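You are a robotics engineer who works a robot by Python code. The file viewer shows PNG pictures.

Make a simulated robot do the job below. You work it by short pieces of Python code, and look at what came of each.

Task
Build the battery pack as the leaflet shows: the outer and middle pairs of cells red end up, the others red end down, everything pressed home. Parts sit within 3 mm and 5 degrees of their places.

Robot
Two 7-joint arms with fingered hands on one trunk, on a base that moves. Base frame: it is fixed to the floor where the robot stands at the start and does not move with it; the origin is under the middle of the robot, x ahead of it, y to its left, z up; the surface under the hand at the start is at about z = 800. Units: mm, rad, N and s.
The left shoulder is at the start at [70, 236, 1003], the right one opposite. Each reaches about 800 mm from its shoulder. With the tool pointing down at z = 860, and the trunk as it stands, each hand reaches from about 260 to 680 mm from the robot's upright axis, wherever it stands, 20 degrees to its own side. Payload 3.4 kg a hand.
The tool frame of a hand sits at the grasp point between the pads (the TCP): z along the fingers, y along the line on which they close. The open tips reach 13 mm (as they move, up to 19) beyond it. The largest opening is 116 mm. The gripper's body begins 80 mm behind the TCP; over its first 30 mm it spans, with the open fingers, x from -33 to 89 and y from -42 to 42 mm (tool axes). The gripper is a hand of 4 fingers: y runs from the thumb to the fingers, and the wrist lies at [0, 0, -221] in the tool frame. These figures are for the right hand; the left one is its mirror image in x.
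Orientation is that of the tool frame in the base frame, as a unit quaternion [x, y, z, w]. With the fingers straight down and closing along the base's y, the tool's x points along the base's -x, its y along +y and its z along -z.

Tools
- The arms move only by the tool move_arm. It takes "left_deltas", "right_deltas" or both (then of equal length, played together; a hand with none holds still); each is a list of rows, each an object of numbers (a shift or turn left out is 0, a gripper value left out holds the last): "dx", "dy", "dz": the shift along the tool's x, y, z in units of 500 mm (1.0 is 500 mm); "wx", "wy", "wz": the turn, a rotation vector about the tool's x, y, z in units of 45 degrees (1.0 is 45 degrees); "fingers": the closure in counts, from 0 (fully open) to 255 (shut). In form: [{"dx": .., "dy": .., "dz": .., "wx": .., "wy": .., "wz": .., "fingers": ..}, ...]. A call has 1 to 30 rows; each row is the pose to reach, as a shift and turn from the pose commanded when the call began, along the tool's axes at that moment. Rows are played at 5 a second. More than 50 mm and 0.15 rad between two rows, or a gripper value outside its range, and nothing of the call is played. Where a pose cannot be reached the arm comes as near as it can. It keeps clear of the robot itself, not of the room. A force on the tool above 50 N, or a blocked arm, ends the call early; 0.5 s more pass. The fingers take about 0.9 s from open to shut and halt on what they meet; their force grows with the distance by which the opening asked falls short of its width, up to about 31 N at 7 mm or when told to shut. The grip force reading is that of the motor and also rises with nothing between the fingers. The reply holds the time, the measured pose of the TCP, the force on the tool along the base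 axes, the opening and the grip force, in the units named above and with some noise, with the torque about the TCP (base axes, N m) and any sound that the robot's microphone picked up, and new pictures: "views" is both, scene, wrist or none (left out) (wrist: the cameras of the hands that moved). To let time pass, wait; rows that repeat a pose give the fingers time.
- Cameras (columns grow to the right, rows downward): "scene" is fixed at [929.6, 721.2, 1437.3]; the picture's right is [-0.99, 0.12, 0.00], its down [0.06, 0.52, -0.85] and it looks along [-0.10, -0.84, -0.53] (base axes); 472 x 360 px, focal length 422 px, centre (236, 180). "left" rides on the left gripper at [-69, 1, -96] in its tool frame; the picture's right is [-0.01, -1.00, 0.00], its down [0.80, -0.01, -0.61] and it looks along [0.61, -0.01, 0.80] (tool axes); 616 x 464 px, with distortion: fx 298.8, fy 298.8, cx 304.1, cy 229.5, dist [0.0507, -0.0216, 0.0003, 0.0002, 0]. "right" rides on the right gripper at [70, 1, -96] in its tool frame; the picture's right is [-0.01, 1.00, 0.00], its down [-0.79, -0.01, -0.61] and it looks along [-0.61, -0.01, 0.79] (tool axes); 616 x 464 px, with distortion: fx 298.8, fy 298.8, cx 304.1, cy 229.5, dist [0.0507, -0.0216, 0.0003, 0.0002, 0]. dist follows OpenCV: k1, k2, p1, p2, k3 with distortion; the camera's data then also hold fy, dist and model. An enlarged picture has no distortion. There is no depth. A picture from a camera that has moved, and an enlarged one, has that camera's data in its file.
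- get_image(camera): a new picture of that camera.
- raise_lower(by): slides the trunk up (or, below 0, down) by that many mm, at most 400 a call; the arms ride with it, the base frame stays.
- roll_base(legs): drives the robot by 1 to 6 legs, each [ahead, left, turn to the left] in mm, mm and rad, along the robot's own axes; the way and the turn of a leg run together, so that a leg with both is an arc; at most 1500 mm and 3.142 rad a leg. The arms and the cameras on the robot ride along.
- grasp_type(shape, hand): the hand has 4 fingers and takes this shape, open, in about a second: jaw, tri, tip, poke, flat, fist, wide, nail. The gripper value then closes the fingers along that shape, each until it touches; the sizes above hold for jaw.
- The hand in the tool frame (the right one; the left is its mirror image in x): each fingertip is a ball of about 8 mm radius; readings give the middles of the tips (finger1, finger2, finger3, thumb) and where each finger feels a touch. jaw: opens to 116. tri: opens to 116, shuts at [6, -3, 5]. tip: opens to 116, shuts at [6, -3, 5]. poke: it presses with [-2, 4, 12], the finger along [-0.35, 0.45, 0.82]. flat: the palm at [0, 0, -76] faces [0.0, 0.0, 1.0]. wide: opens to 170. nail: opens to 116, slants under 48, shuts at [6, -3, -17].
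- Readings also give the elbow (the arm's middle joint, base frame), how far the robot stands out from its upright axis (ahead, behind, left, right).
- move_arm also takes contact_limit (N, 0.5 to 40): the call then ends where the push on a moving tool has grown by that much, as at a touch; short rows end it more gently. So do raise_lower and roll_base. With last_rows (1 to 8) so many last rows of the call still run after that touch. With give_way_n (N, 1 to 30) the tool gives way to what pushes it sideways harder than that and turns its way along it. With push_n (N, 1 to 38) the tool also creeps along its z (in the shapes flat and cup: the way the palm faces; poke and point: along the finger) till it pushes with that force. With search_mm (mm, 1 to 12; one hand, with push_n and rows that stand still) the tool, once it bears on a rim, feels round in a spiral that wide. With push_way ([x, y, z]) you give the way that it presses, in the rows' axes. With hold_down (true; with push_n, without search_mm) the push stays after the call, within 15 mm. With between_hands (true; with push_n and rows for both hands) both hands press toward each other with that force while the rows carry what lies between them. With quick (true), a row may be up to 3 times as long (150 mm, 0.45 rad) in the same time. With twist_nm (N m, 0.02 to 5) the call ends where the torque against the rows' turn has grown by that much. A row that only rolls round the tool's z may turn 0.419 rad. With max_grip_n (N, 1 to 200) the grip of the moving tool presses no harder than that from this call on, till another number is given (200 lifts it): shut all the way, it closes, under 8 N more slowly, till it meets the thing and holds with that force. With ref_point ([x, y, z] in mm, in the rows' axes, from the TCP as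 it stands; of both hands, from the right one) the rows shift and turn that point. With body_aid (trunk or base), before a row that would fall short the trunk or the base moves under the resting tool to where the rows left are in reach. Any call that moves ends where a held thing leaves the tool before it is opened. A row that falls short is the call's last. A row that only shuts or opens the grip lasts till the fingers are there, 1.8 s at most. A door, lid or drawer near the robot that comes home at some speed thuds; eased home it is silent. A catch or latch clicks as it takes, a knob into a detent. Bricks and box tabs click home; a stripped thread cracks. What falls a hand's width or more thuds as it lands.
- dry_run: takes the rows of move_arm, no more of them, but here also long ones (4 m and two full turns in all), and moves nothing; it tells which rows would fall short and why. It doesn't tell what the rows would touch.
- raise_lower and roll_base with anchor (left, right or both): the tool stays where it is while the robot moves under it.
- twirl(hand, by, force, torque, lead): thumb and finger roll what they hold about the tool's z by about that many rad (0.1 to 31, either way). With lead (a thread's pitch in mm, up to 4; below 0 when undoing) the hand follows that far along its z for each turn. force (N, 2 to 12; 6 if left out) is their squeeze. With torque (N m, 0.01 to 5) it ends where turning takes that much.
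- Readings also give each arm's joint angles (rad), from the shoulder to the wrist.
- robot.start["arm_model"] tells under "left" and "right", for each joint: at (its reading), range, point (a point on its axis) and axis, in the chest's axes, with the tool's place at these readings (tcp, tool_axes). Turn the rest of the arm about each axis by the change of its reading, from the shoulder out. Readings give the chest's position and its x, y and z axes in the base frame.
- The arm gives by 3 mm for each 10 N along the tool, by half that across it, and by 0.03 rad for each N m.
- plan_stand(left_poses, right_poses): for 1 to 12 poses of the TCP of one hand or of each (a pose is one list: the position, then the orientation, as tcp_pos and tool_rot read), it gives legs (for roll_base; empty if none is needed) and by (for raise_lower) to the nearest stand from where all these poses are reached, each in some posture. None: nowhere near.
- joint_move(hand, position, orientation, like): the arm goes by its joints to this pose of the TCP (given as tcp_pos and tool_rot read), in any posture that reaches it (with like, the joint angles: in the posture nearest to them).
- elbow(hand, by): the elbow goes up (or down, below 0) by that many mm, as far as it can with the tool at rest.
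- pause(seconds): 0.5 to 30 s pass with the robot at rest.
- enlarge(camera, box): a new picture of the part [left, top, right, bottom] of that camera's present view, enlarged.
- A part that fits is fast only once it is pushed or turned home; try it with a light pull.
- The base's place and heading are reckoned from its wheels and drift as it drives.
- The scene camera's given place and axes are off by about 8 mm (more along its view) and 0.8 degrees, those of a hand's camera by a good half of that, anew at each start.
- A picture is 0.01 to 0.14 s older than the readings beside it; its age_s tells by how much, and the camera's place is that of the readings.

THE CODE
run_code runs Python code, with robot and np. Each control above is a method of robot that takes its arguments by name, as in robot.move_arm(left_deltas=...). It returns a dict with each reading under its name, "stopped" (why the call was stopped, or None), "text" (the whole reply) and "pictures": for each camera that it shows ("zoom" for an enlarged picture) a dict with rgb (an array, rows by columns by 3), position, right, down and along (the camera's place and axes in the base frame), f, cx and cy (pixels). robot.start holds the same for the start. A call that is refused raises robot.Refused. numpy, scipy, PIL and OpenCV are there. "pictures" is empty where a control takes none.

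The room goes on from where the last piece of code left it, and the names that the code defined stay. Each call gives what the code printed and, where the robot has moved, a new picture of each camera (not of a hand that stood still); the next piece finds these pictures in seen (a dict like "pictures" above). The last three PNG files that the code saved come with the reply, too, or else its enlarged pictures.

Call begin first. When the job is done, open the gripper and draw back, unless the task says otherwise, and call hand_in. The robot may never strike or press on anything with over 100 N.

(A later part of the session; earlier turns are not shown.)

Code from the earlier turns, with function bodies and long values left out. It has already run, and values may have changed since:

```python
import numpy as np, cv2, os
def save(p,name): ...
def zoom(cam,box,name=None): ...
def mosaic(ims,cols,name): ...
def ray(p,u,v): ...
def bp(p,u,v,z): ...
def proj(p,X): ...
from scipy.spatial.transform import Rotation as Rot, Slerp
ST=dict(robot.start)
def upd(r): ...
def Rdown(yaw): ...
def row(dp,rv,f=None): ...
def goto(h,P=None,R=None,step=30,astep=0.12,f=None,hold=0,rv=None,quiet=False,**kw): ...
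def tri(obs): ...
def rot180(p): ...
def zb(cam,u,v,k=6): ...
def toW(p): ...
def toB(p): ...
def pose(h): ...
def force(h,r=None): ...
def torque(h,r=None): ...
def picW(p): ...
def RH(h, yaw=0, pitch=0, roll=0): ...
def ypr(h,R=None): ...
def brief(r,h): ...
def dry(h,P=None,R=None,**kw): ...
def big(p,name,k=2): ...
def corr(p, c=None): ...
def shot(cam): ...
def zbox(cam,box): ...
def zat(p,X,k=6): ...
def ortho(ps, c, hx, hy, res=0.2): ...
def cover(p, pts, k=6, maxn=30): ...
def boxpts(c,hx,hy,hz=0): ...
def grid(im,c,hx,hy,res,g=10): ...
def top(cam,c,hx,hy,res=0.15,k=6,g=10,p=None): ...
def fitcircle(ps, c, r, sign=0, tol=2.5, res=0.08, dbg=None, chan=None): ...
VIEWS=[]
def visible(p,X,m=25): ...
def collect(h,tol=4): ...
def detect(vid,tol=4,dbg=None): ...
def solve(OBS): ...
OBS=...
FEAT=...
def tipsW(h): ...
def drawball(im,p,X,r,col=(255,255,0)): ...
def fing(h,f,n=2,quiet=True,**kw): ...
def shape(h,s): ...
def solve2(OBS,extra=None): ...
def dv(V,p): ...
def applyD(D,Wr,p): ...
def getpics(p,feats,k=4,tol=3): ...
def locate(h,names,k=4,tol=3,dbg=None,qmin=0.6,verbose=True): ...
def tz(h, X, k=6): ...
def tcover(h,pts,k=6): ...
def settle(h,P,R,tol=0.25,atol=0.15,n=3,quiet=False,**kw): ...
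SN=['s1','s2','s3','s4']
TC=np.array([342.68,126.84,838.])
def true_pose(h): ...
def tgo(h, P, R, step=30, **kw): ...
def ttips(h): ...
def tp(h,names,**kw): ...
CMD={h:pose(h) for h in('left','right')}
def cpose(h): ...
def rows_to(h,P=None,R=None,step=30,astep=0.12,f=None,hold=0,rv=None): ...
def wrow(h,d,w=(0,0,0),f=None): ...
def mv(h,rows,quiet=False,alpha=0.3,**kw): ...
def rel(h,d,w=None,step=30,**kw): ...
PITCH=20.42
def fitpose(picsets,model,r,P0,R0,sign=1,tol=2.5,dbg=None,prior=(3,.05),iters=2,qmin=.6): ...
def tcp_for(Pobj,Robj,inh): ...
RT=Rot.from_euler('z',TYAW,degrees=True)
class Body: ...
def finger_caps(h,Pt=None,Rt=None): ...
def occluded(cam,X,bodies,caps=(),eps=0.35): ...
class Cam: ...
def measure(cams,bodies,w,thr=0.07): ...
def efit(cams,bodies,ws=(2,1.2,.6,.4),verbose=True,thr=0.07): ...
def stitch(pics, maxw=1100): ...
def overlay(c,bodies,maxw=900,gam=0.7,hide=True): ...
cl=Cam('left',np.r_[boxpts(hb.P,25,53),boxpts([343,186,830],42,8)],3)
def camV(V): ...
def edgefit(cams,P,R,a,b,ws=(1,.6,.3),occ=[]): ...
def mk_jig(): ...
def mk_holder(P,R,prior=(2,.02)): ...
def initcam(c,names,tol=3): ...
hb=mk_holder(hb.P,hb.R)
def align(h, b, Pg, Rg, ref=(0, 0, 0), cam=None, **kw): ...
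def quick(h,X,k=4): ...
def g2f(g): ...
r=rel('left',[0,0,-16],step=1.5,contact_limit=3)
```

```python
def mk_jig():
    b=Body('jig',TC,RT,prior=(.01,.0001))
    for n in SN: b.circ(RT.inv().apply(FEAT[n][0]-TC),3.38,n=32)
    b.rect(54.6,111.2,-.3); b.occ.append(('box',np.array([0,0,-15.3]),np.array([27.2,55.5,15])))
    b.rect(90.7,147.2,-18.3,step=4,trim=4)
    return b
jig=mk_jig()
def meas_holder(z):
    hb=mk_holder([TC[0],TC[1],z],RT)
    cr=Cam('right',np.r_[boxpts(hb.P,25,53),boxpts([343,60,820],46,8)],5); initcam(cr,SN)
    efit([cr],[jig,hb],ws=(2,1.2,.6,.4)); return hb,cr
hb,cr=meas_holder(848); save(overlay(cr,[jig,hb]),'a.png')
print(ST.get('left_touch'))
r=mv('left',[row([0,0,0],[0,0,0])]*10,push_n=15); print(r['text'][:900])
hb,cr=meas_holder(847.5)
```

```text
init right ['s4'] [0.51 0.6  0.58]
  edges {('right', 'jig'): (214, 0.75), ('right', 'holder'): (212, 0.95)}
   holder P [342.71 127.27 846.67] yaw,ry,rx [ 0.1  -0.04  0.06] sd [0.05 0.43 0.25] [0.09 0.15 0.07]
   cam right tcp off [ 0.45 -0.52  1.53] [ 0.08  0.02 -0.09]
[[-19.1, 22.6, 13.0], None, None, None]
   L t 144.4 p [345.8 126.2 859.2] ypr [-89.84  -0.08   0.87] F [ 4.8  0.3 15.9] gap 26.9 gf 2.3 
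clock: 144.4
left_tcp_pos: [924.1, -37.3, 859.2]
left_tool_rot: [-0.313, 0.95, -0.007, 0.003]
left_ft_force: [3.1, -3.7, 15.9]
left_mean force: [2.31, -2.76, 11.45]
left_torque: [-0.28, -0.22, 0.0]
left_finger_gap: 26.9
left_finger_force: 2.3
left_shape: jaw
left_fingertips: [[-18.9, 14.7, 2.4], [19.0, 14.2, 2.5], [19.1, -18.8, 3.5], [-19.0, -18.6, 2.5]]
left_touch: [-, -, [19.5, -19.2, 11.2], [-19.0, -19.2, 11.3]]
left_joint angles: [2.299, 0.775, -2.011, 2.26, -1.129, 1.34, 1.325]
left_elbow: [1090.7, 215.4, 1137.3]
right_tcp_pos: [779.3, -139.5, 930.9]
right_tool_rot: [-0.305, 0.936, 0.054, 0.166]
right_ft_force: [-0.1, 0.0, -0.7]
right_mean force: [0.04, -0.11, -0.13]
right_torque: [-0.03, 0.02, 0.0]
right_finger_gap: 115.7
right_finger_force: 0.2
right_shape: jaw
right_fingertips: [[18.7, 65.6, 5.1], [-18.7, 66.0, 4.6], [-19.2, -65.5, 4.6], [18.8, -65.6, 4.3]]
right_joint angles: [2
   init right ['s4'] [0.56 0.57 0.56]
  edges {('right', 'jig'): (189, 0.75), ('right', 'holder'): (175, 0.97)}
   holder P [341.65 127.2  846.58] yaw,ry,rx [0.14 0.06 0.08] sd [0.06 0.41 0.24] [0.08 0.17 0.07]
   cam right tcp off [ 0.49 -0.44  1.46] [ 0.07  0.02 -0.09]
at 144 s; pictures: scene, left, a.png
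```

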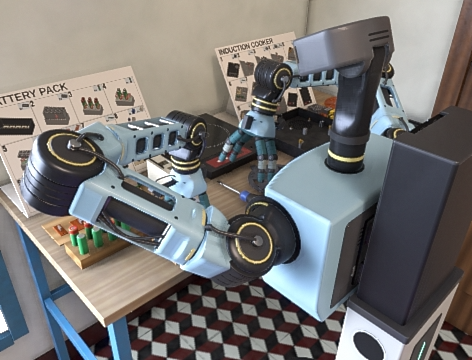

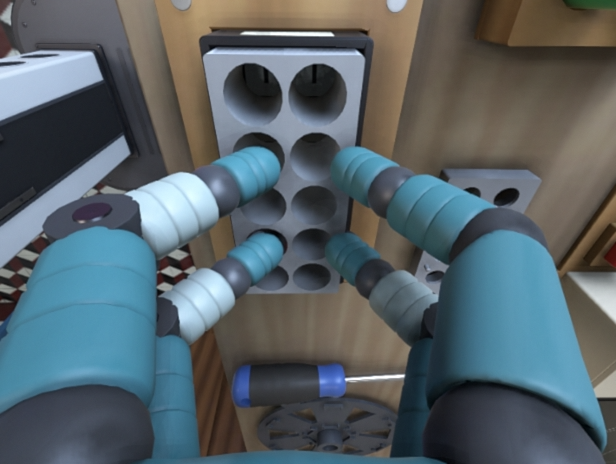

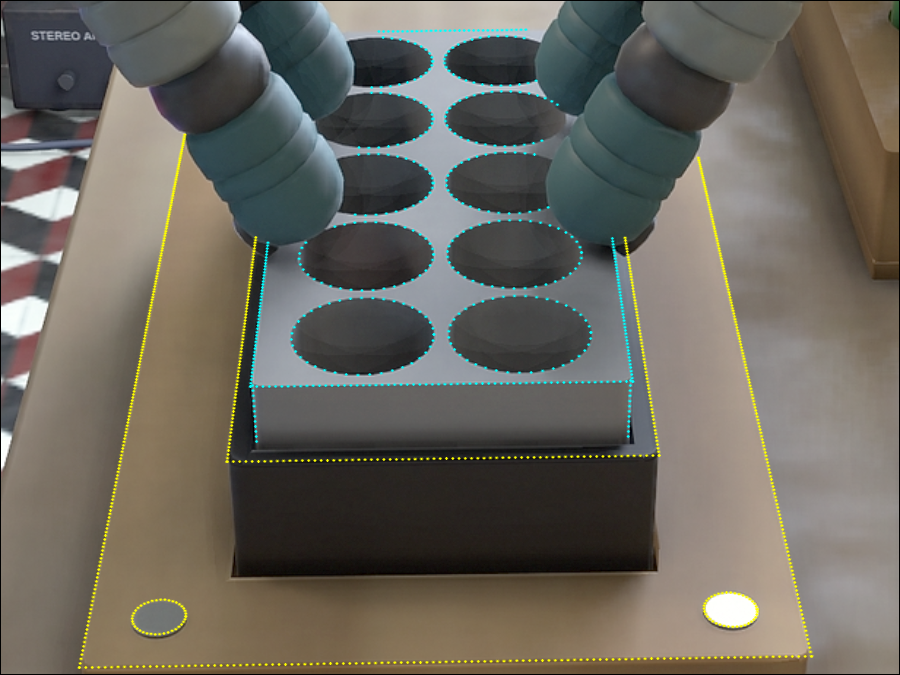

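```python
rel('left',[0,0,25],step=8)
goto('left',[TC[0],TC[1],880],RH('left',0.2),f=g2f(4))
print(ST['left_fingertips'])
cl=Cam('left',np.r_[boxpts([343,127,820],44,70)],3); initcam(cl,SN)
hb=mk_holder(hb.P,RT)
tray=Body('tray',TC,RT,prior=(1,.01)); tray.rect(54.6,111.2,-.3); tray.occ.append(('box',np.array([0,0,-15.3]),np.array([27.2,55.5,15])))
def mk_jig():
    b=Body('jig',TC,RT,prior=(.01,.0001))
    for n in SN: b.circ(RT.inv().apply(FEAT[n][0]-TC),3.38,n=32)
    b.rect(90.7,147.2,-18.3,step=4,trim=4)
    return b
jig=mk_jig()
cr=Cam('right',np.r_[boxpts(hb.P,25,53),boxpts([343,60,820],46,8)],5); initcam(cr,SN)
efit([cl,cr],[jig,hb,tray]); save(overlay(cl,[jig,hb,tray]),'a.png'); save(overlay(cr,[jig,hb,tray]),'b.png'); print('cmd',CMD['left'][0],'true',cl.tcp()[0])
```

```text
(pose differs from command by [-1.37  1.01 -5.  ] )
   L t 145.8 p [344.4 127.2 879.2] ypr [-89.95  -0.04  -0.11] F [-0.5 -0.6  0.6] gap 27.6 gf 0.1 
   L t 149.2 p [342.7 126.9 878.9] ypr [ 0.2  -0.1   0.46] F [ 0.5  1.  -0.6] gap 4.1 gf 0.0 
[[-18.7, 10.3, 3.7], [18.6, 10.0, 4.8], [19.7, -10.0, 4.0], [-20.0, -10.2, 4.4]]
   init left ['s2', 's3'] [-0.12  0.46  0.71]
   init right ['s1', 's2', 's3', 's4'] [ 0.37 -0.03  1.16]
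  edges {('left', 'jig'): (89, 0.82), ('left', 'holder'): (142, 0.9), ('left', 'tray'): (56, 0.88), ('right', 'jig'): (225, 0.71), ('right', 'holder'): (269, 0.92), ('right', 'tray'): (96, 0.8)}
   holder P [341.7  126.5  847.04] yaw,ry,rx [0.21 0.07 0.02] sd [0.04 0.07 0.05] [0.05 0.1  0.04]
   tray P [342.02 127.31 837.79] yaw,ry,rx [ 0.2  -0.69 -0.05] sd [0.04 0.12 0.17] [0.11 0.29 0.05]
   cam left tcp off [-0.14  0.46  0.72] [ 0.01 -0.   -0.01]
   cam right tcp off [ 0.41 -0.58  1.6 ] [ 0.08  0.03 -0.06]
cmd [342.69 126.86 879.67] true [342.57 127.35 879.62]
at 149 s; pictures: scene, left, a.png, b.png
```

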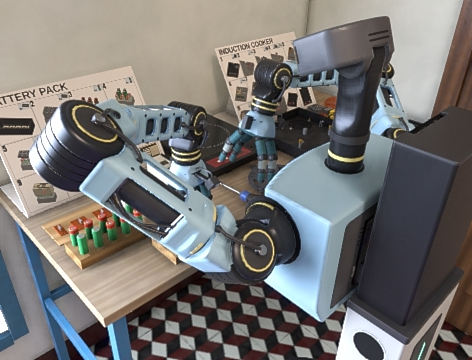

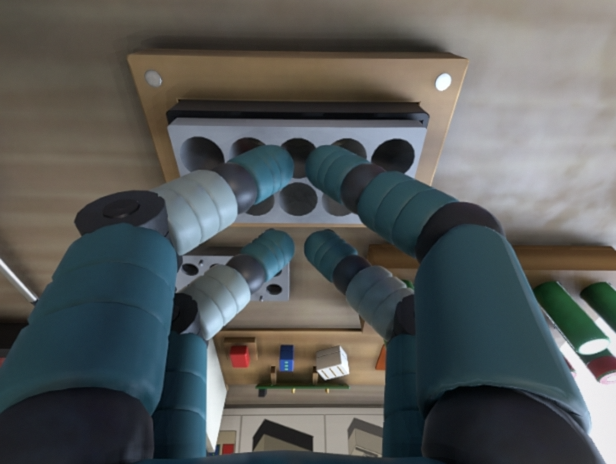

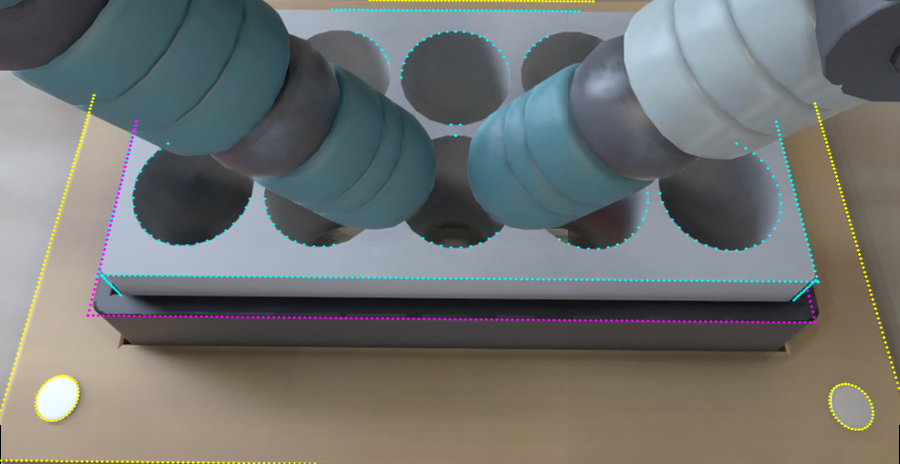

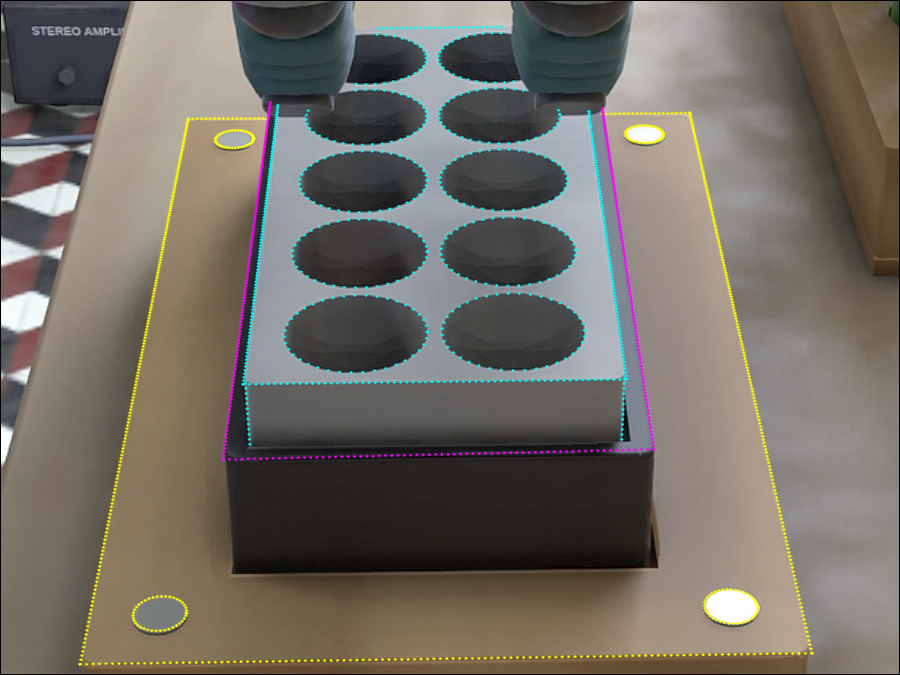

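```python
def sync(h): CMD[h]=pose(h)
def press(h,n,rows=10,**kw):
    r=mv(h,[row([0,0,0],[0,0,0])]*rows,push_n=n,**kw); 
    if h+'_touch' in r: print('   touch',r[h+'_touch'])
    return r
def unload(h,dz=20,step=6):
    r=mv(h,rows_to(h,CMD[h][0]+[0,0,dz],step=step),quiet=True); sync(h); brief(r,h)
goto('left',[341.8,126.2,868],RH('left',0.2))
r=rel('left',[0,0,-9],step=1.5,contact_limit=3)
r=press('left',25,14); print(ST['left_fingertips'])
unload('left',25)
hb=mk_holder(hb.P,RT)
cr=Cam('right',np.r_[boxpts(hb.P,25,53),boxpts([343,60,820],46,8)],5); initcam(cr,SN)
efit([cr],[jig,hb]);
```

```text
L t 150.0 p [342.3 125.3 867.8] ypr [ 0.3  -0.05 -0.15] F [ 0.2 -0.6 -0.2] gap 4.1 gf 0.0 
   L t 151.5 p [341.6 125.9 862.5] ypr [ 0.3  -0.15 -0.21] F [0.7 0.4 1.6] gap 4.5 gf 0.0 STOP: stopped in row 5 (left hand): the force on the tool changed by as much as was asked; the commanded pose now lies on the row's line, as far along as the tool got
     > stopped in row 5 (left hand): the force on the tool changed by as much as was asked; the commanded pose now lies on the row's line, as far along as the tool got
   L t 154.5 p [341.6 125.7 862.5] ypr [ 0.2   0.15 -0.05] F [-0.9  1.4 24.8] gap 3.0 gf 0.1 
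   touch [[-19.0, 10.2, 14.2], [22.2, 11.1, 13.8], [17.1, -10.9, 14.1], [-18.2, -10.4, 14.3]]
[[-18.7, 9.7, 4.9], [18.6, 10.0, 4.8], [18.7, -10.0, 5.1], [-18.3, -9.9, 5.2]]
   (pose differs from command by [-0.97  0.71 -6.7 ] )
   L t 156.1 p [340.6 126.4 880.8] ypr [ 0.35  0.1  -0.2 ] F [-0.5 -0.4 -0.9] gap 4.4 gf 0.1 
   init right ['s1', 's2', 's3', 's4'] [ 0.36 -0.12  1.15]
  edges {('right', 'jig'): (224, 0.71), ('right', 'holder'): (283, 0.93)}
   holder P [341.78 127.2  846.65] yaw,ry,rx [ 0.29 -0.05  0.08] sd [0.05 0.3  0.18] [0.06 0.12 0.06]
   cam right tcp off [ 0.3  -0.55  1.53] [ 0.09 -0.02 -0.08]
at 156 s; pictures: scene, 467_zoom.png
```

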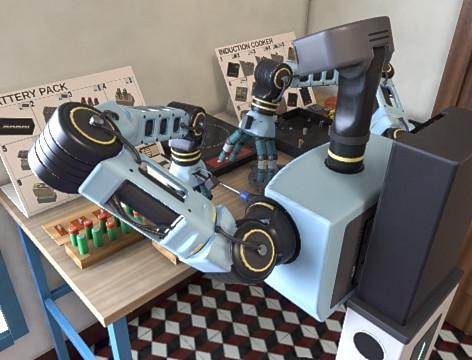

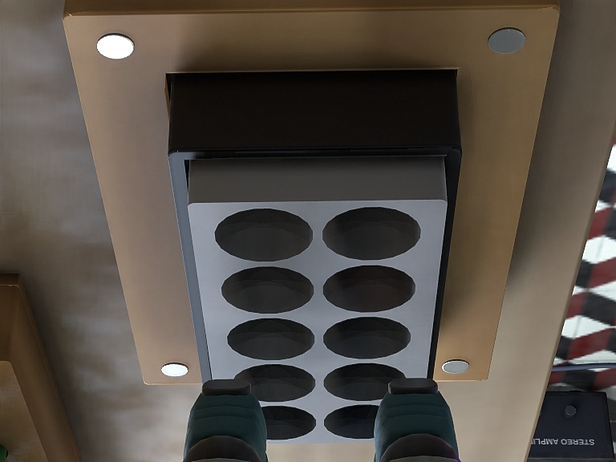

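```python
HOLD=hb
goto('left',[400,240,950],RH('left',0),f=0)
goto('left',[440,265,950],RH('left',0))
RK=boxpts([457,266,850],35,85,20)
c1=Cam('left',RK,3)
im=grid(ortho(c1.all(),[457,266,867],40,90,.15),[457,266,867],40,90,.15); save(im,'a.png')
goto('left',[457,265,950],RH('left',-90))
c2=Cam('left',RK,3)
im=grid(ortho(c2.all(),[457,266,867],40,90,.15),[457,266,867],40,90,.15); save(im,'b.png')
save(rot180(stitch(c2.all())),'c.png')
```

```text
L t 157.6 p [401.2 239.6 947.1] ypr [-0.32 -0.2  -0.1 ] F [ 0.6  0.3 -0.2] gap 115.4 gf 0.1 
   L t 158.6 p [440.  264.8 948.8] ypr [-0.32 -0.15  0.05] F [ 0.1 -0.9  0.9] gap 115.4 gf 0.0 
   L t 161.8 p [458.8 265.2 950.1] ypr [-89.84  -0.18  -0.18] F [ 0.4 -0.3 -0.2] gap 115.4 gf 0.1
at 162 s; pictures: scene, left, a.png, b.png, c.png
```

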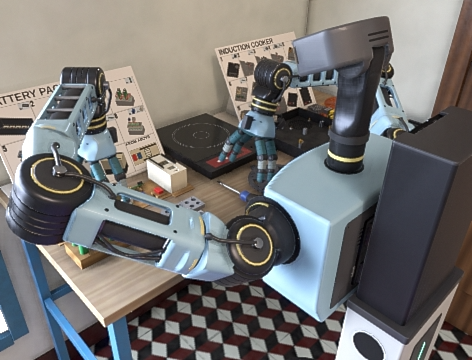

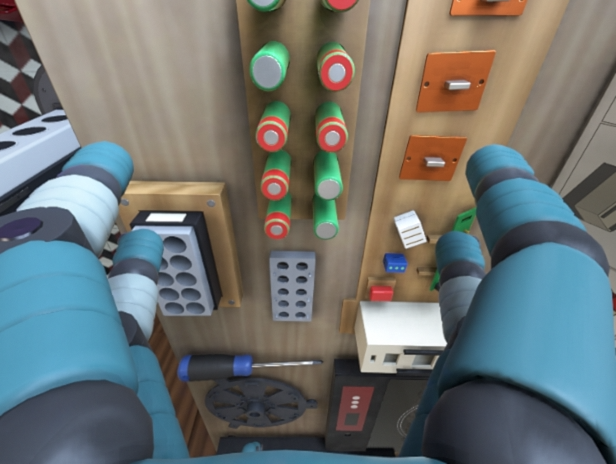

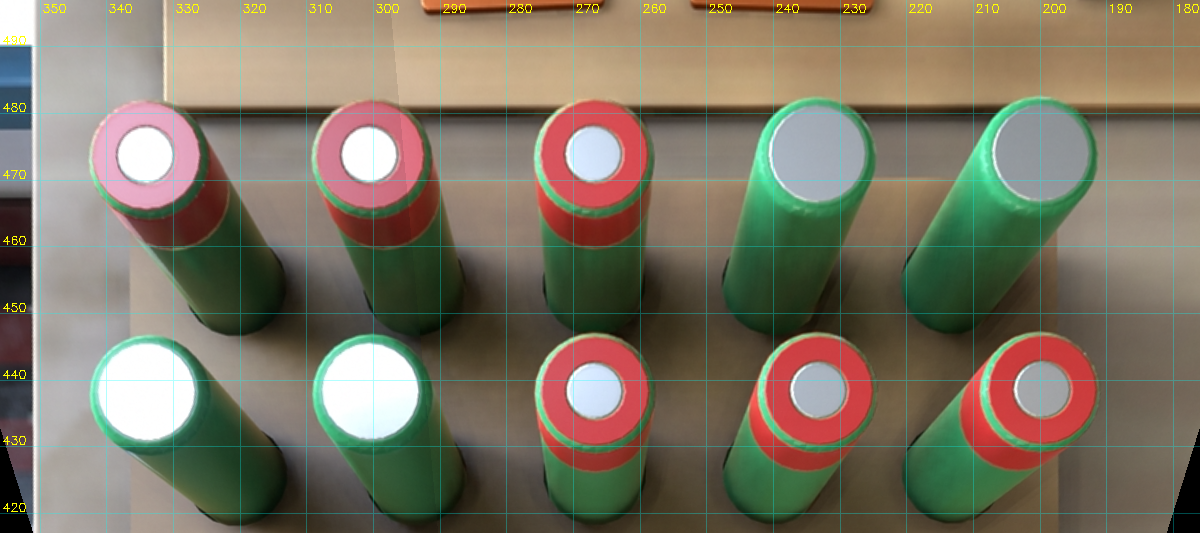

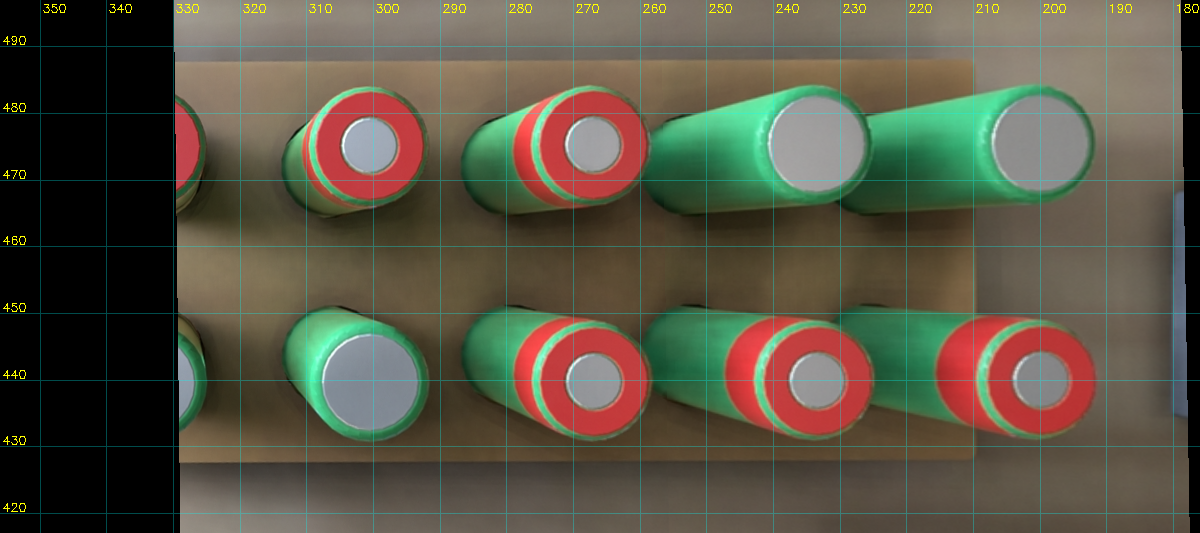

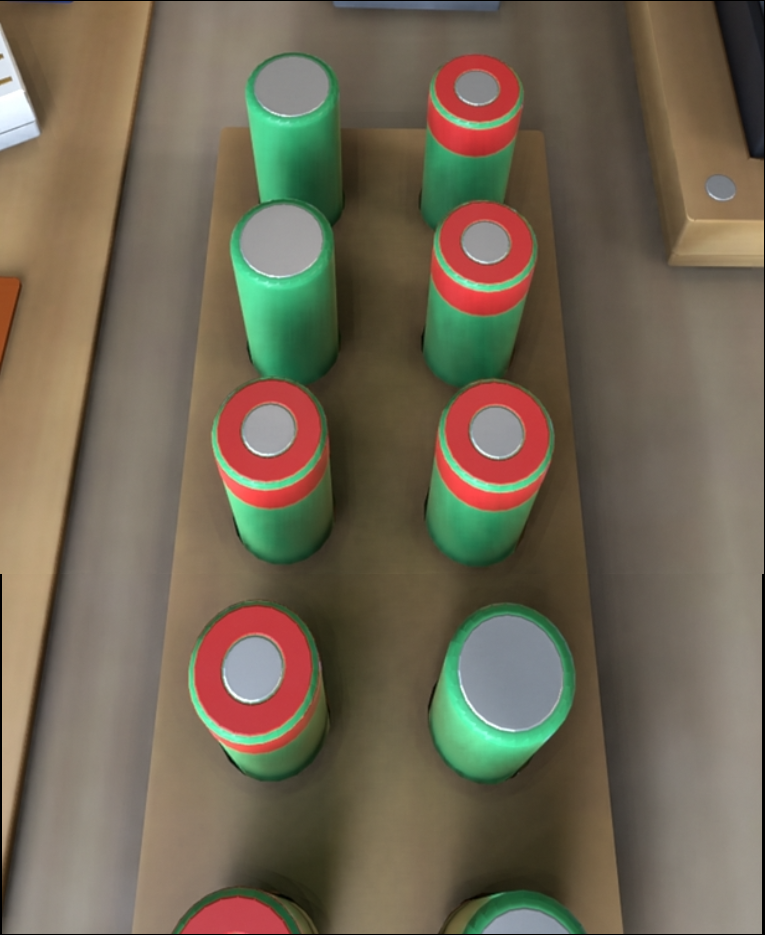

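```python
CELLS={}
kinds={0:'GGRRR',1:'RRRGG'}
for j,x in enumerate((439.2,475)):
    for i,y in enumerate((334.8,301,267,233,199)):
        k=kinds[j][i]; r=4.1 if k=='R' else 7.25; obs=[]; rr=[]
        for c in(c1,c2):
            if c is c2 and i==0: continue
            f=fitcircle(c.pics,np.array([x,y,864.5]),r,0,2); obs.append((f['p'],f['u'],f['v'])); rr.append((round(f['r'],2),round(f['q'],2)))
        X,e=tri(obs) if len(obs)>1 else (bp(*obs[0],864.3),0)
        CELLS[j,i]=dict(X=X,k=k); print(j,i,k,X,e,rr)
def mk_cell(P,R,k,prior=(2,.05),rad=8.95,L=65):
    b=Body('cell',P,R,prior); b.cylinder((0,0),rad,-L+.8,-.8,step=1.5); b.circ((0,0,0),4.12 if k=='R' else 7.3,n=24); return b
bs=[mk_cell(v['X'],Rot.identity(),v['k']) for v in CELLS.values()]
rack=Body('rack',[457,267,822],prior=(.01,.0001)); rack.occ.append(('box',np.array([0,0,-12.]),np.array([36,88,12.])))
save(overlay(c1,bs+[rack],1400),'a.png')
```

```text
0 0 G [439.21 335.1  864.3 ] 0 [(np.float64(7.31), 0.99)]
0 1 G [439.24 300.54 865.09] [0.36, 0.36] [(np.float64(7.27), 1.0), (np.float64(7.27), 1.0)]
0 2 R [439.38 266.65 864.95] [0.37, 0.37] [(np.float64(4.1), 0.96), (np.float64(4.1), 0.92)]
0 3 R [439.5  232.68 864.85] [0.34, 0.34] [(np.float64(4.12), 0.94), (np.float64(4.09), 0.89)]
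0 4 R [439.5  198.81 865.38] [0.44, 0.44] [(np.float64(4.11), 0.96), (np.float64(4.49), 0.99)]
1 0 R [475.31 335.29 864.3 ] 0 [(np.float64(4.13), 1.0)]
1 1 R [475.13 300.72 865.18] [0.37, 0.37] [(np.float64(4.11), 1.0), (np.float64(4.1), 0.97)]
1 2 R [475.27 266.82 865.1 ] [0.37, 0.37] [(np.float64(4.11), 1.0), (np.float64(4.1), 0.9)]
1 3 G [475.38 232.81 864.95] [0.34, 0.34] [(np.float64(7.3), 1.0), (np.float64(7.29), 0.96)]
1 4 G [475.59 198.54 864.64] [0.22, 0.22] [(np.float64(7.54), 0.69), (np.float64(7.31), 0.85)]
at 162 s; pictures: a.png
```

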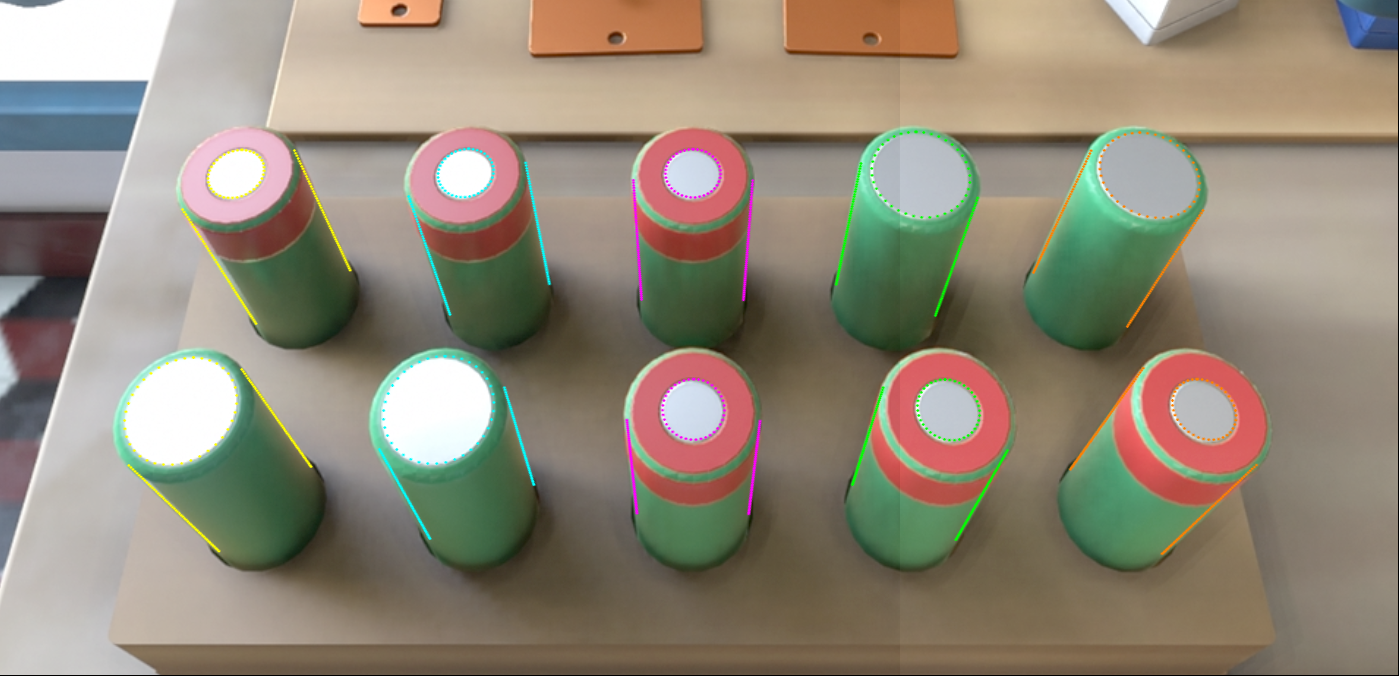

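```python
for (j,i),v in CELLS.items(): v['X']=np.array([439.2+35.9*j+.08*i,334.6-33.97*i+.15*j,864.9])
NEAR={'left':np.array([-19,0,4.5]),'right':np.array([19,0,4.5])}
def pinch_pose(h,X,yaw,pitch):
    R=RH(h,yaw,pitch); return np.array(X,float)-R.apply(NEAR[h]),R
def pinch_pt(h,PR=None):
    P,R=PR or CMD[h]; return P+R.apply(NEAR[h])
for X,yaw in(([439,199,858],-135),([475,335,858],-135),([475,335,935],-135),([352,168,866],-180),([332,86,866],-180),([332,86,925],-180),([332,106,880],-90),([352,147,920],-90),([332,106,880],-135),([332,106,930],-135)):
    P,R=pinch_pose('left',X,yaw,30); d=dry('left',P,R); print(X,yaw,d[0],d[1:-1])
```

```text
[439, 199, 858] -135 every row is in reach []
[475, 335, 858] -135 every row is in reach []
[475, 335, 935] -135 every row is in reach []
[352, 168, 866] -180 every row is in reach []
[332, 86, 866] -180 every row is in reach []
[332, 86, 925] -180 every row is in reach []
[332, 106, 880] -90 every row is in reach []
[352, 147, 920] -90 every row is in reach []
[332, 106, 880] -135 every row is in reach []
[332, 106, 930] -135 every row is in reach []
at 162 s; pictures: scene
```

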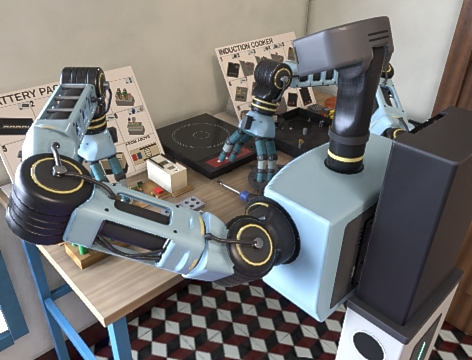

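```python
shape('left','tip'); sync('left')
X=CELLS[0,4]['X']
P,R=pinch_pose('left',X+[0,0,45],-135,30); goto('left',P,R,f=g2f(27))
goto('right',[400,-20,930],RH('right',75,25))
rel('left',[0,0,-30],step=15)
def rack_bodies(keys): return [mk_cell(CELLS[k]['X'],Rot.identity(),CELLS[k]['k'],prior=(.15,.004),rad=9.05) for k in keys]
bs=rack_bodies(CELLS.keys())
cl=Cam('left',boxpts(X+[10,15,-10],30,30,12),2.5); efit([cl],bs+[rack],verbose=False); print('off',cl.tcp()[0]-cl.P0,'true pinch',pinch_pt('left',cl.tcp()),'cmd',pinch_pt('left'))
save(overlay(cl,bs+[rack]),'a.png')
r=rel('left',[0,0,-22],step=4,contact_limit=3)
mosaic([quick('right',X,5),quick('left',X,2.5)],2,'b.png')
```

```text
L t 164.8 p [427.8 188.3 922.8] ypr [-135.45   29.97    0.43] F [-1.5 -0.4  0.8] gap 26.1 gf 0.1 
   R t 165.9 p [399.2 -21.  930.9] ypr [74.89 24.93  0.15] F [ 0.   0.  -0.3] gap 115.7 gf 0.1 
   L t 166.8 p [429.4 188.9 895.4] ypr [-135.36   29.96    0.52] F [ 0.8  0.8 -0.5] gap 26.1 gf 0.2 
off [0.6  1.82 1.28] true pinch [440.12 200.72 883.32] cmd [439.19 198.67 880.43]
   L t 168.5 p [428.2 189.2 871. ] ypr [-135.29   29.87    0.26] F [ 0.5  0.  -0.1] gap 26.1 gf 0.1
at 168 s; pictures: scene, right, left, a.png, b.png
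```

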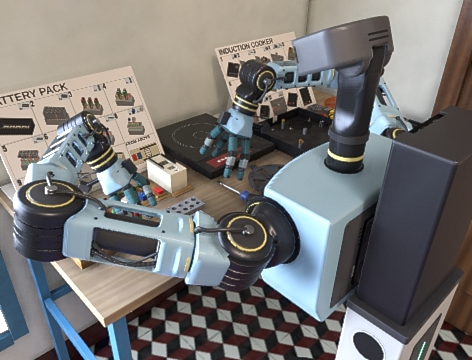

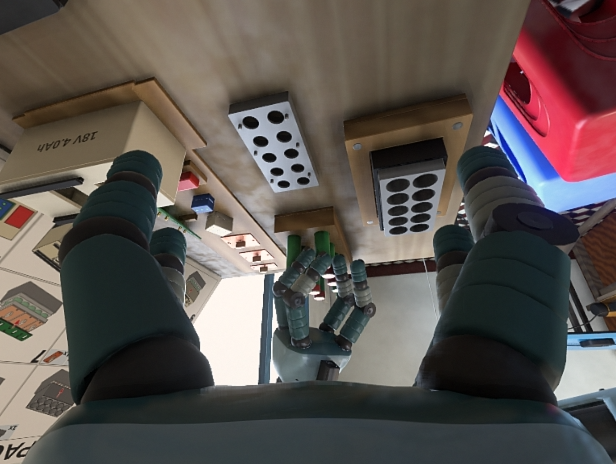

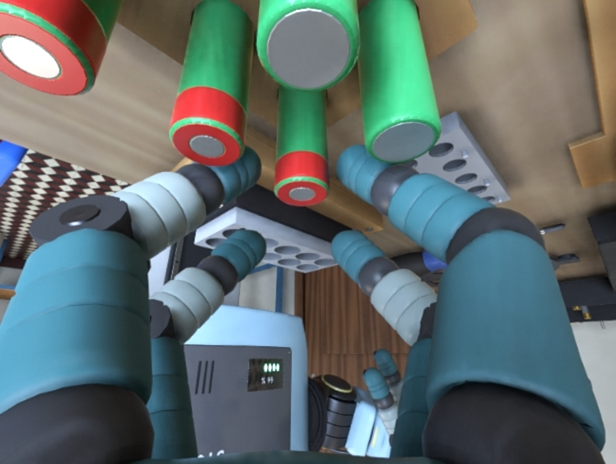

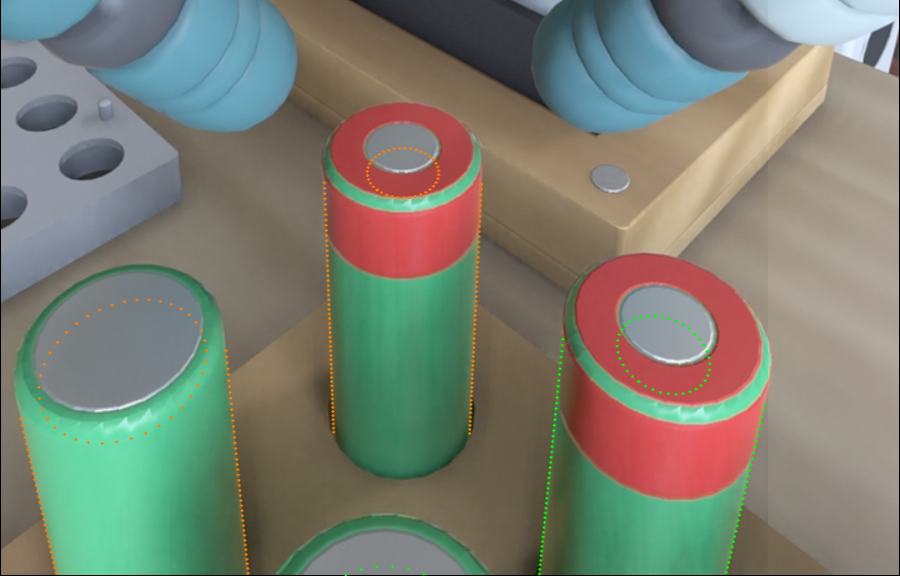

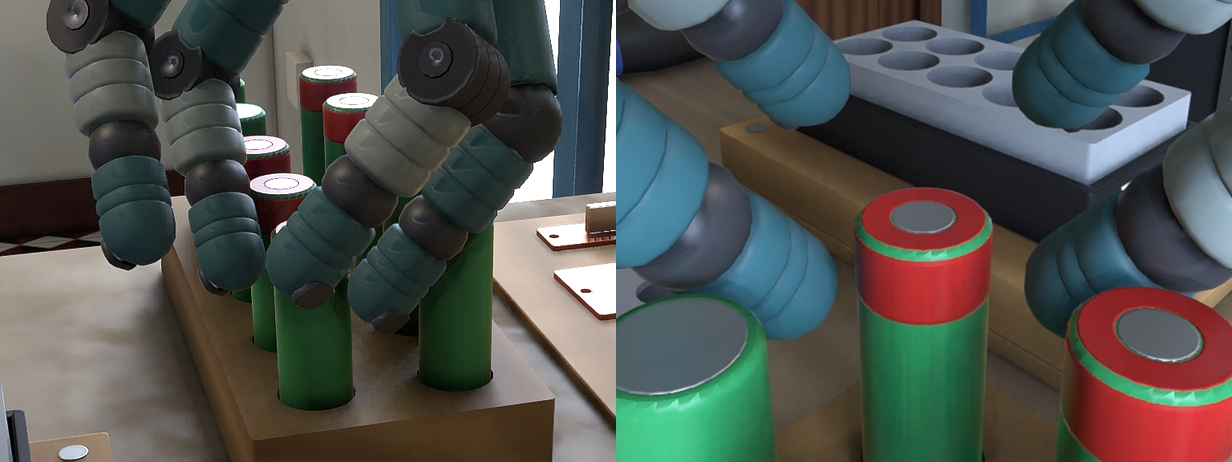

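```python
for (j,i),v in CELLS.items(): FEAT['c%d%d'%(j,i)]=(v['X'].copy(),4.11 if v['k']=='R' else 7.29,0)
CN=['c%d%d'%k for k in CELLS]
def addview(c,names,tol=4,dbg=None,bodies=()):
    vid=len(VIEWS); VIEWS.append(dict(h=c.h,p=c.p,pics=c.pics,pose=(c.P0,c.R0))); got=[]
    pics=[corr(p) for p in c.pics]
    for n in names:
        X,r,s=FEAT[n]
        if occluded(c.p['position'],X[None],bodies,c.caps)[0]: continue
        if not any((lambda uv:(X-p['position'])@p['along']>20 and uv.min()>0 and uv[:,0].max()<616 and uv[:,1].max()<462)(proj(p,boxpts(X,r,r))) for p in pics): continue
        f=fitcircle(pics,np.array(X,float),r,s,tol,dbg=dbg)
        if f['q']>.7 and abs(f['r']-r)<0.06*r: OBS.append((vid,n,f['p'],f['u'],f['v'],f['r'],f['q'])); got.append(n)
    print(vid,c.h,got); return vid
d=[]
addview(c1,CN,2); addview(c2,CN,2); addview(cl,CN,6,d)
cl2=Cam('left',[boxpts(X+[15,15,0],28,28,2),boxpts(FEAT['s1'][0],8,8),boxpts(FEAT['s4'][0],8,8)],2.5); addview(cl2,CN+SN,6,d)
cr2=Cam('right',[boxpts([457,267,865],25,75,3),boxpts([343,127,820],42,70)],5); addview(cr2,CN+SN,6,d)
mosaic(d,8,'a.png')
solve2(OBS)
for n in SN+CN: print(n,FEAT[n][0])
```

```text
14 left ['c00', 'c01', 'c02', 'c03', 'c04', 'c10', 'c11', 'c12', 'c13', 'c14']
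15 left ['c01', 'c02', 'c03', 'c11', 'c12', 'c13', 'c14']
16 left ['c03', 'c14']
17 left ['c14']
18 right ['c03', 's1', 's3', 's4']
rms 0.015285904545341638
left [2.05 0.88 7.68] [ 0.43 -0.16 -0.15] +- [0.38 0.78 1.2 ] [0.07 0.1  0.13]
right [-2.29  1.75 -4.49] [0.05 0.06 0.08] +- [0.49 0.8  1.27] [0.08 0.11 0.13]
0 [ 0.3   0.47 -0.11] [-0.01 -0.03 -0.05]
1 [ 0.36 -0.23 -0.46] [ 0.11 -0.15 -0.02]
2 [-0.63  0.88 -0.47] [ 0.04 -0.08 -0.04]
3 [-0.14  0.35 -0.44] [ 0.06 -0.01  0.08]
4 [ 0.34 -0.12 -0.87] [-0.01 -0.08 -0.01]
5 [0.29 1.23 1.21] [ 0.01  0.04 -0.04]
6 [ 0.4  -0.36  0.39] [ 0.1  -0.11 -0.  ]
7 [0.63 0.1  1.04] [-0.08  0.01  0.04]
8 [ 0.35 -0.63 -0.46] [-0.09  0.    0.05]
9 [-0.09 -0.47 -0.21] [-0.08  0.1   0.03]
10 [-0.39 -0.74  0.31] [-0.05 -0.01  0.02]
11 [-0.5  -0.34  0.4 ] [ 0.    0.09 -0.01]
12 [-0.16  1.06 -0.6 ] [ 0.03 -0.04  0.02]
13 [-0.31 -0.5   0.08] [ 0.05  0.07 -0.04]
14 [ 0.15 -0.24  0.23] [-0.06 -0.05 -0.01]
15 [-0.19 -0.18  0.23] [-0.1   0.05 -0.01]
16 [-0.15  0.44 -0.55] [ 0.15  0.02 -0.02]
17 [-0.12  0.03  0.03] [ 0.    0.03 -0.01]
18 [-0.14 -0.28  0.54] [ 0.16  0.13 -0.01]
s1 [378.94 191.66 821.54]
s2 [306.21 191.39 821.54]
s3 [306.68  61.88 821.64]
s4 [379.39  62.17 821.43]
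c00 [409.34 301.68 949.01]
c01 [438.93 299.77 867.97]
c02 [439.05 266.11 867.91]
c03 [439.14 232.41 867.95]
c04 [450.18 186.93 838.16]
c10 [420.97 296.86 961.53]
c11 [474.56 299.95 868.06]
c12 [474.69 266.27 868.03]
c13 [474.78 232.51 867.95]
c14 [474.9  198.77 867.97]
at 168 s; pictures: a.png
```

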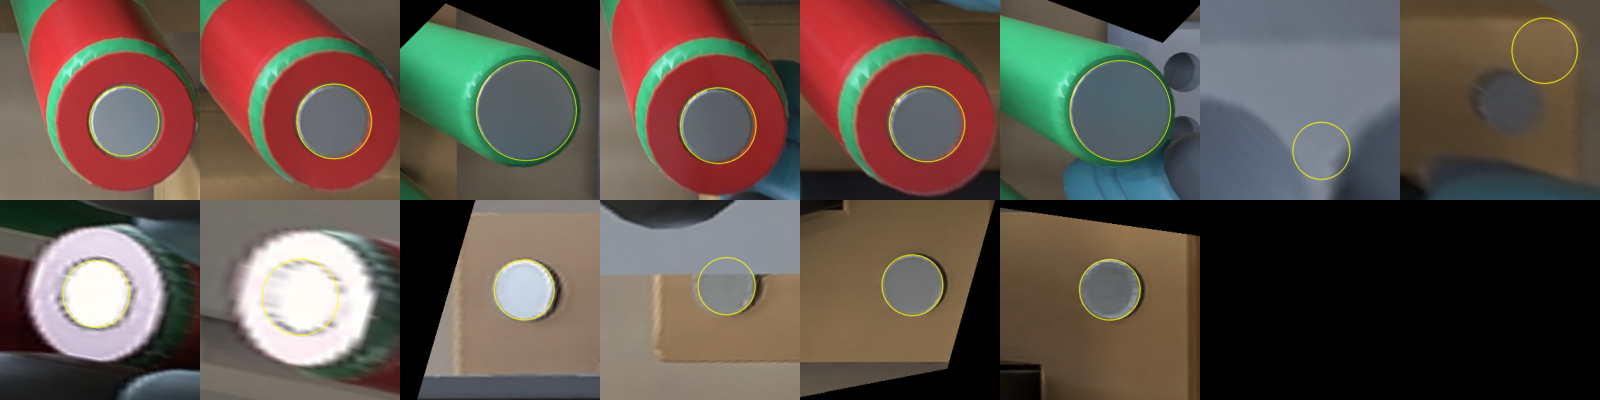

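```python
TC=np.mean([FEAT[n][0] for n in SN],0)+[0,0,17.9]; print(TC)
for (j,i),v in CELLS.items():
    v['X']=np.array([438.85+35.65*j+.09*i,333.5-33.72*i+.14*j,867.8]); FEAT['c%d%d'%(j,i)]=(v['X'].copy(),4.04 if v['k']=='R' else 7.16,0)
OBS=[o for o in OBS if o[1] not in('c00','c10','c04')]
jig=mk_jig(); HOLD.P=np.array([341.85,126.7,848.4]); HOLD.R=RT
def mk_cell(P,R,k,prior=(2,.05),rad=9.0,L=65):
    b=Body('cell',P,R,prior); b.cylinder((0,0),rad,-L+.8,-.8,step=1.5)
    if k=='G': b.circ((0,0,0),7.16,n=24)
    else: b.circ((0,0,0),4.04,n=16); b.circ((0,0,-.3),7.9,n=24)
    return b
rack.P[2]=823.5
def recal(c): c.p=corr(c.p); c.pics=[corr(p) for p in c.pics]; c.D[:]=0
recal(cl2); bs=[mk_cell(CELLS[k]['X'],Rot.identity(),CELLS[k]['k'],prior=(.15,.004)) for k in CELLS]
efit([cl2],bs+[rack],verbose=False); print('off',cl2.tcp()[0]-cl2.P0,'true pinch',pinch_pt('left',cl2.tcp()),'cmd',pinch_pt('left'),'cell',bs[4].P)
save(overlay(cl2,bs+[rack]),'a.png')
```

```text
[342.81 126.77 839.44]
off [-0.46 -0.47 -0.65] true pinch [437.91 198.78 856.98] cmd [438.95 198.84 858.19] cell [439.14 198.66 867.81]
at 168 s; pictures: a.png
```

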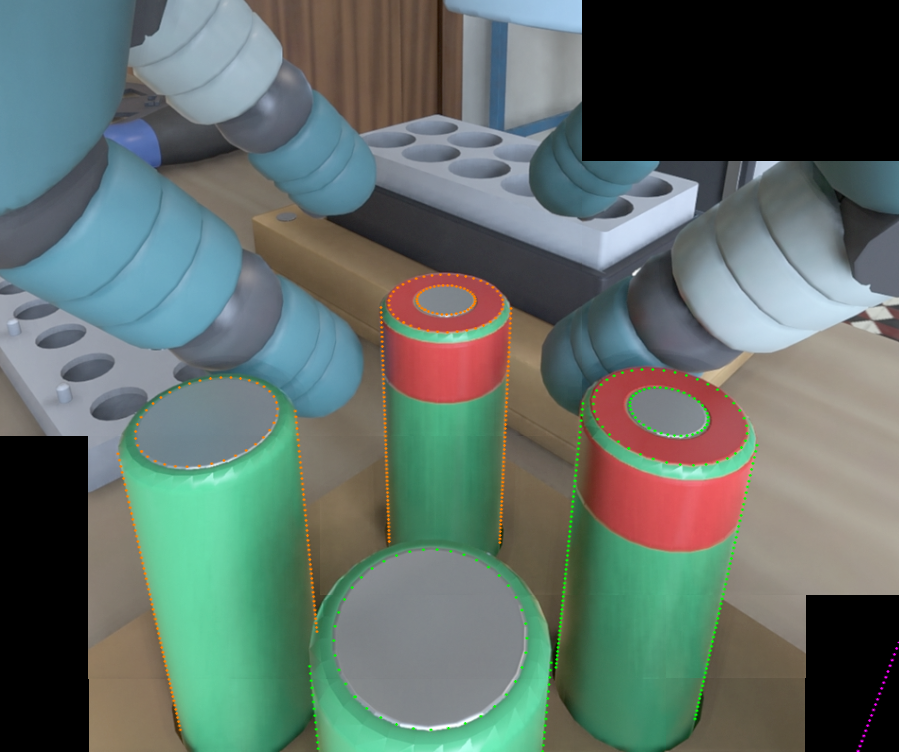

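```python
rel('left',[0.5,-0.1,3],alpha=0)
r=fing('left',255,n=4,quiet=False,max_grip_n=12); print(r.get('left_touch'),r['left_fingertips'],r['left_mean force'])
a=quick('left',X,2.5)
r=rel('left',[0,0,24],step=4,contact_limit=6); print(r.get('left_touch'))
b=quick('left',X+[0,0,20],2.5)
mosaic([a,b],2,'a.png')
```

```text
L t 169.0 p [429.4 188.6 873. ] ypr [-135.29   29.87    0.26] F [0.4 0.6 0.1] gap 26.1 gf 0.2 
   L t 170.7 p [429.4 188.6 872.9] ypr [-135.29   29.87    0.26] F [-0.2  0.9 -0.2] gap 9.2 gf 11.8 
[[-19.2, 9.9, 4.7], None, None, [-18.5, -7.0, 3.3]] [[-18.9, 16.1, 3.3], [18.7, 6.0, 3.9], [18.7, -4.3, 3.3], [-18.3, -12.6, 4.7]] [0.03, -0.02, 0.12]
   L t 172.5 p [428.1 188.6 897.5] ypr [-135.29   29.87    0.26] F [-0.3  0.3 -0.8] gap 9.2 gf 11.8 
[[-18.6, 9.6, 4.5], None, None, [-20.1, -7.4, 4.1]]
at 172 s; pictures: scene, left, a.png
```

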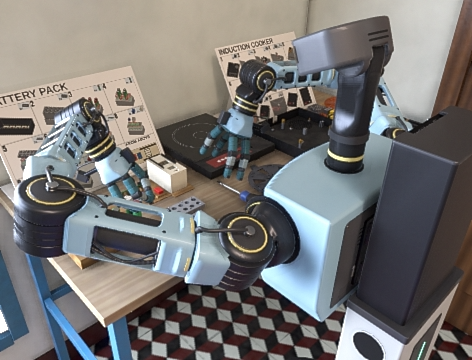

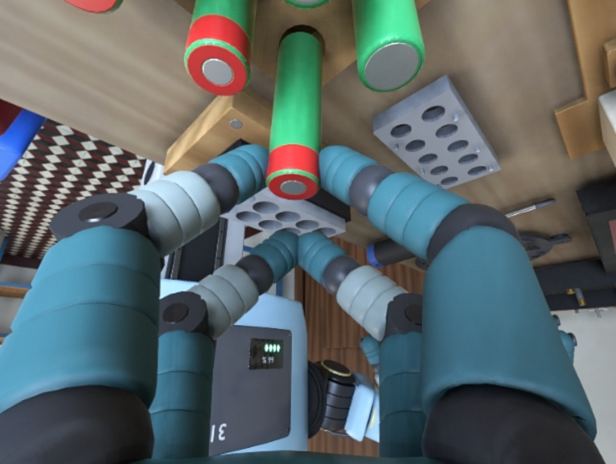

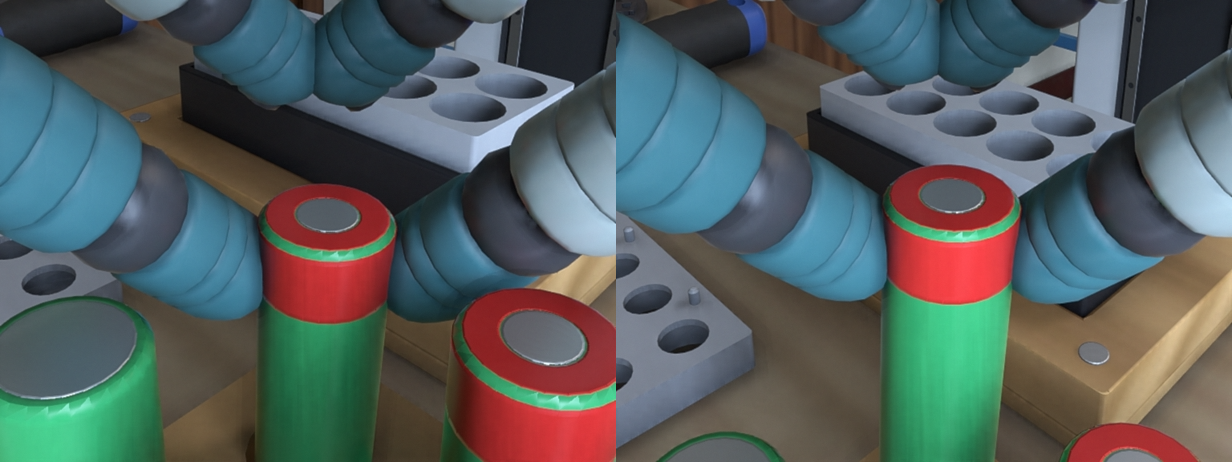

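```python
def hole(i,j): return HOLD.W([(j-.5)*PITCH,(2-i)*PITCH,0])
PLACED={}
def placed_bodies():
    out=[]
    for (i,j),(k,z) in PLACED.items():
        b=Body('placed',hole(i,j)*[1,1,0]+[0,0,z],prior=(.01,.0001)); b.cylinder((0,0),9.2,-30,0,edges=False); out.append(b)
    return out
def fit_inhand(h,k,X0,verbose=True):
    # cell in the hand from that hand's camera alone
    b=mk_cell(X0,Rot.identity(),k,prior=(2,.06)); c=Cam(h,np.array([X0+[0,0,12],X0+[0,0,-72],X0+[14,14,0],X0+[-14,-14,0],X0+[14,-14,-30],X0+[-14,14,-30]]),2.2,prior=(.001,.00001))
    c.caps=[]; efit([c],[b],ws=(4,3,2,1,.6,.4),verbose=verbose); return b,c
rel('left',[0,0,55],step=20)
X0=pinch_pt('left',pose('left'))+[0,0,7.5]
b,c=fit_inhand('left','R',X0); save(overlay(c,[b],600),'a.png')
goto('right',[343,-50,930],RH('right',90,20))
```

```text
L t 173.5 p [428.6 188.9 952.9] ypr [-135.29   29.87    0.26] F [ 0.4  0.6 -0.7] gap 9.2 gf 12.3 
  edges {('left', 'cell'): (122, 0.75)}
   cell P [440.59 202.04 947.32] yaw,ry,rx [ 0.01 -0.46 -2.21] sd [0.25 0.22 0.22] [0.28 0.35 3.44]
   cam left tcp off [-0. -0.  0.] [-0.  0.  0.]
   R t 174.6 p [342.  -51.8 930.3] ypr [89.99 20.07 -0.52] F [-1.1 -0.1 -0.6] gap 115.7 gf 0.1
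at 175 s; pictures: scene, right, left, a.png
```

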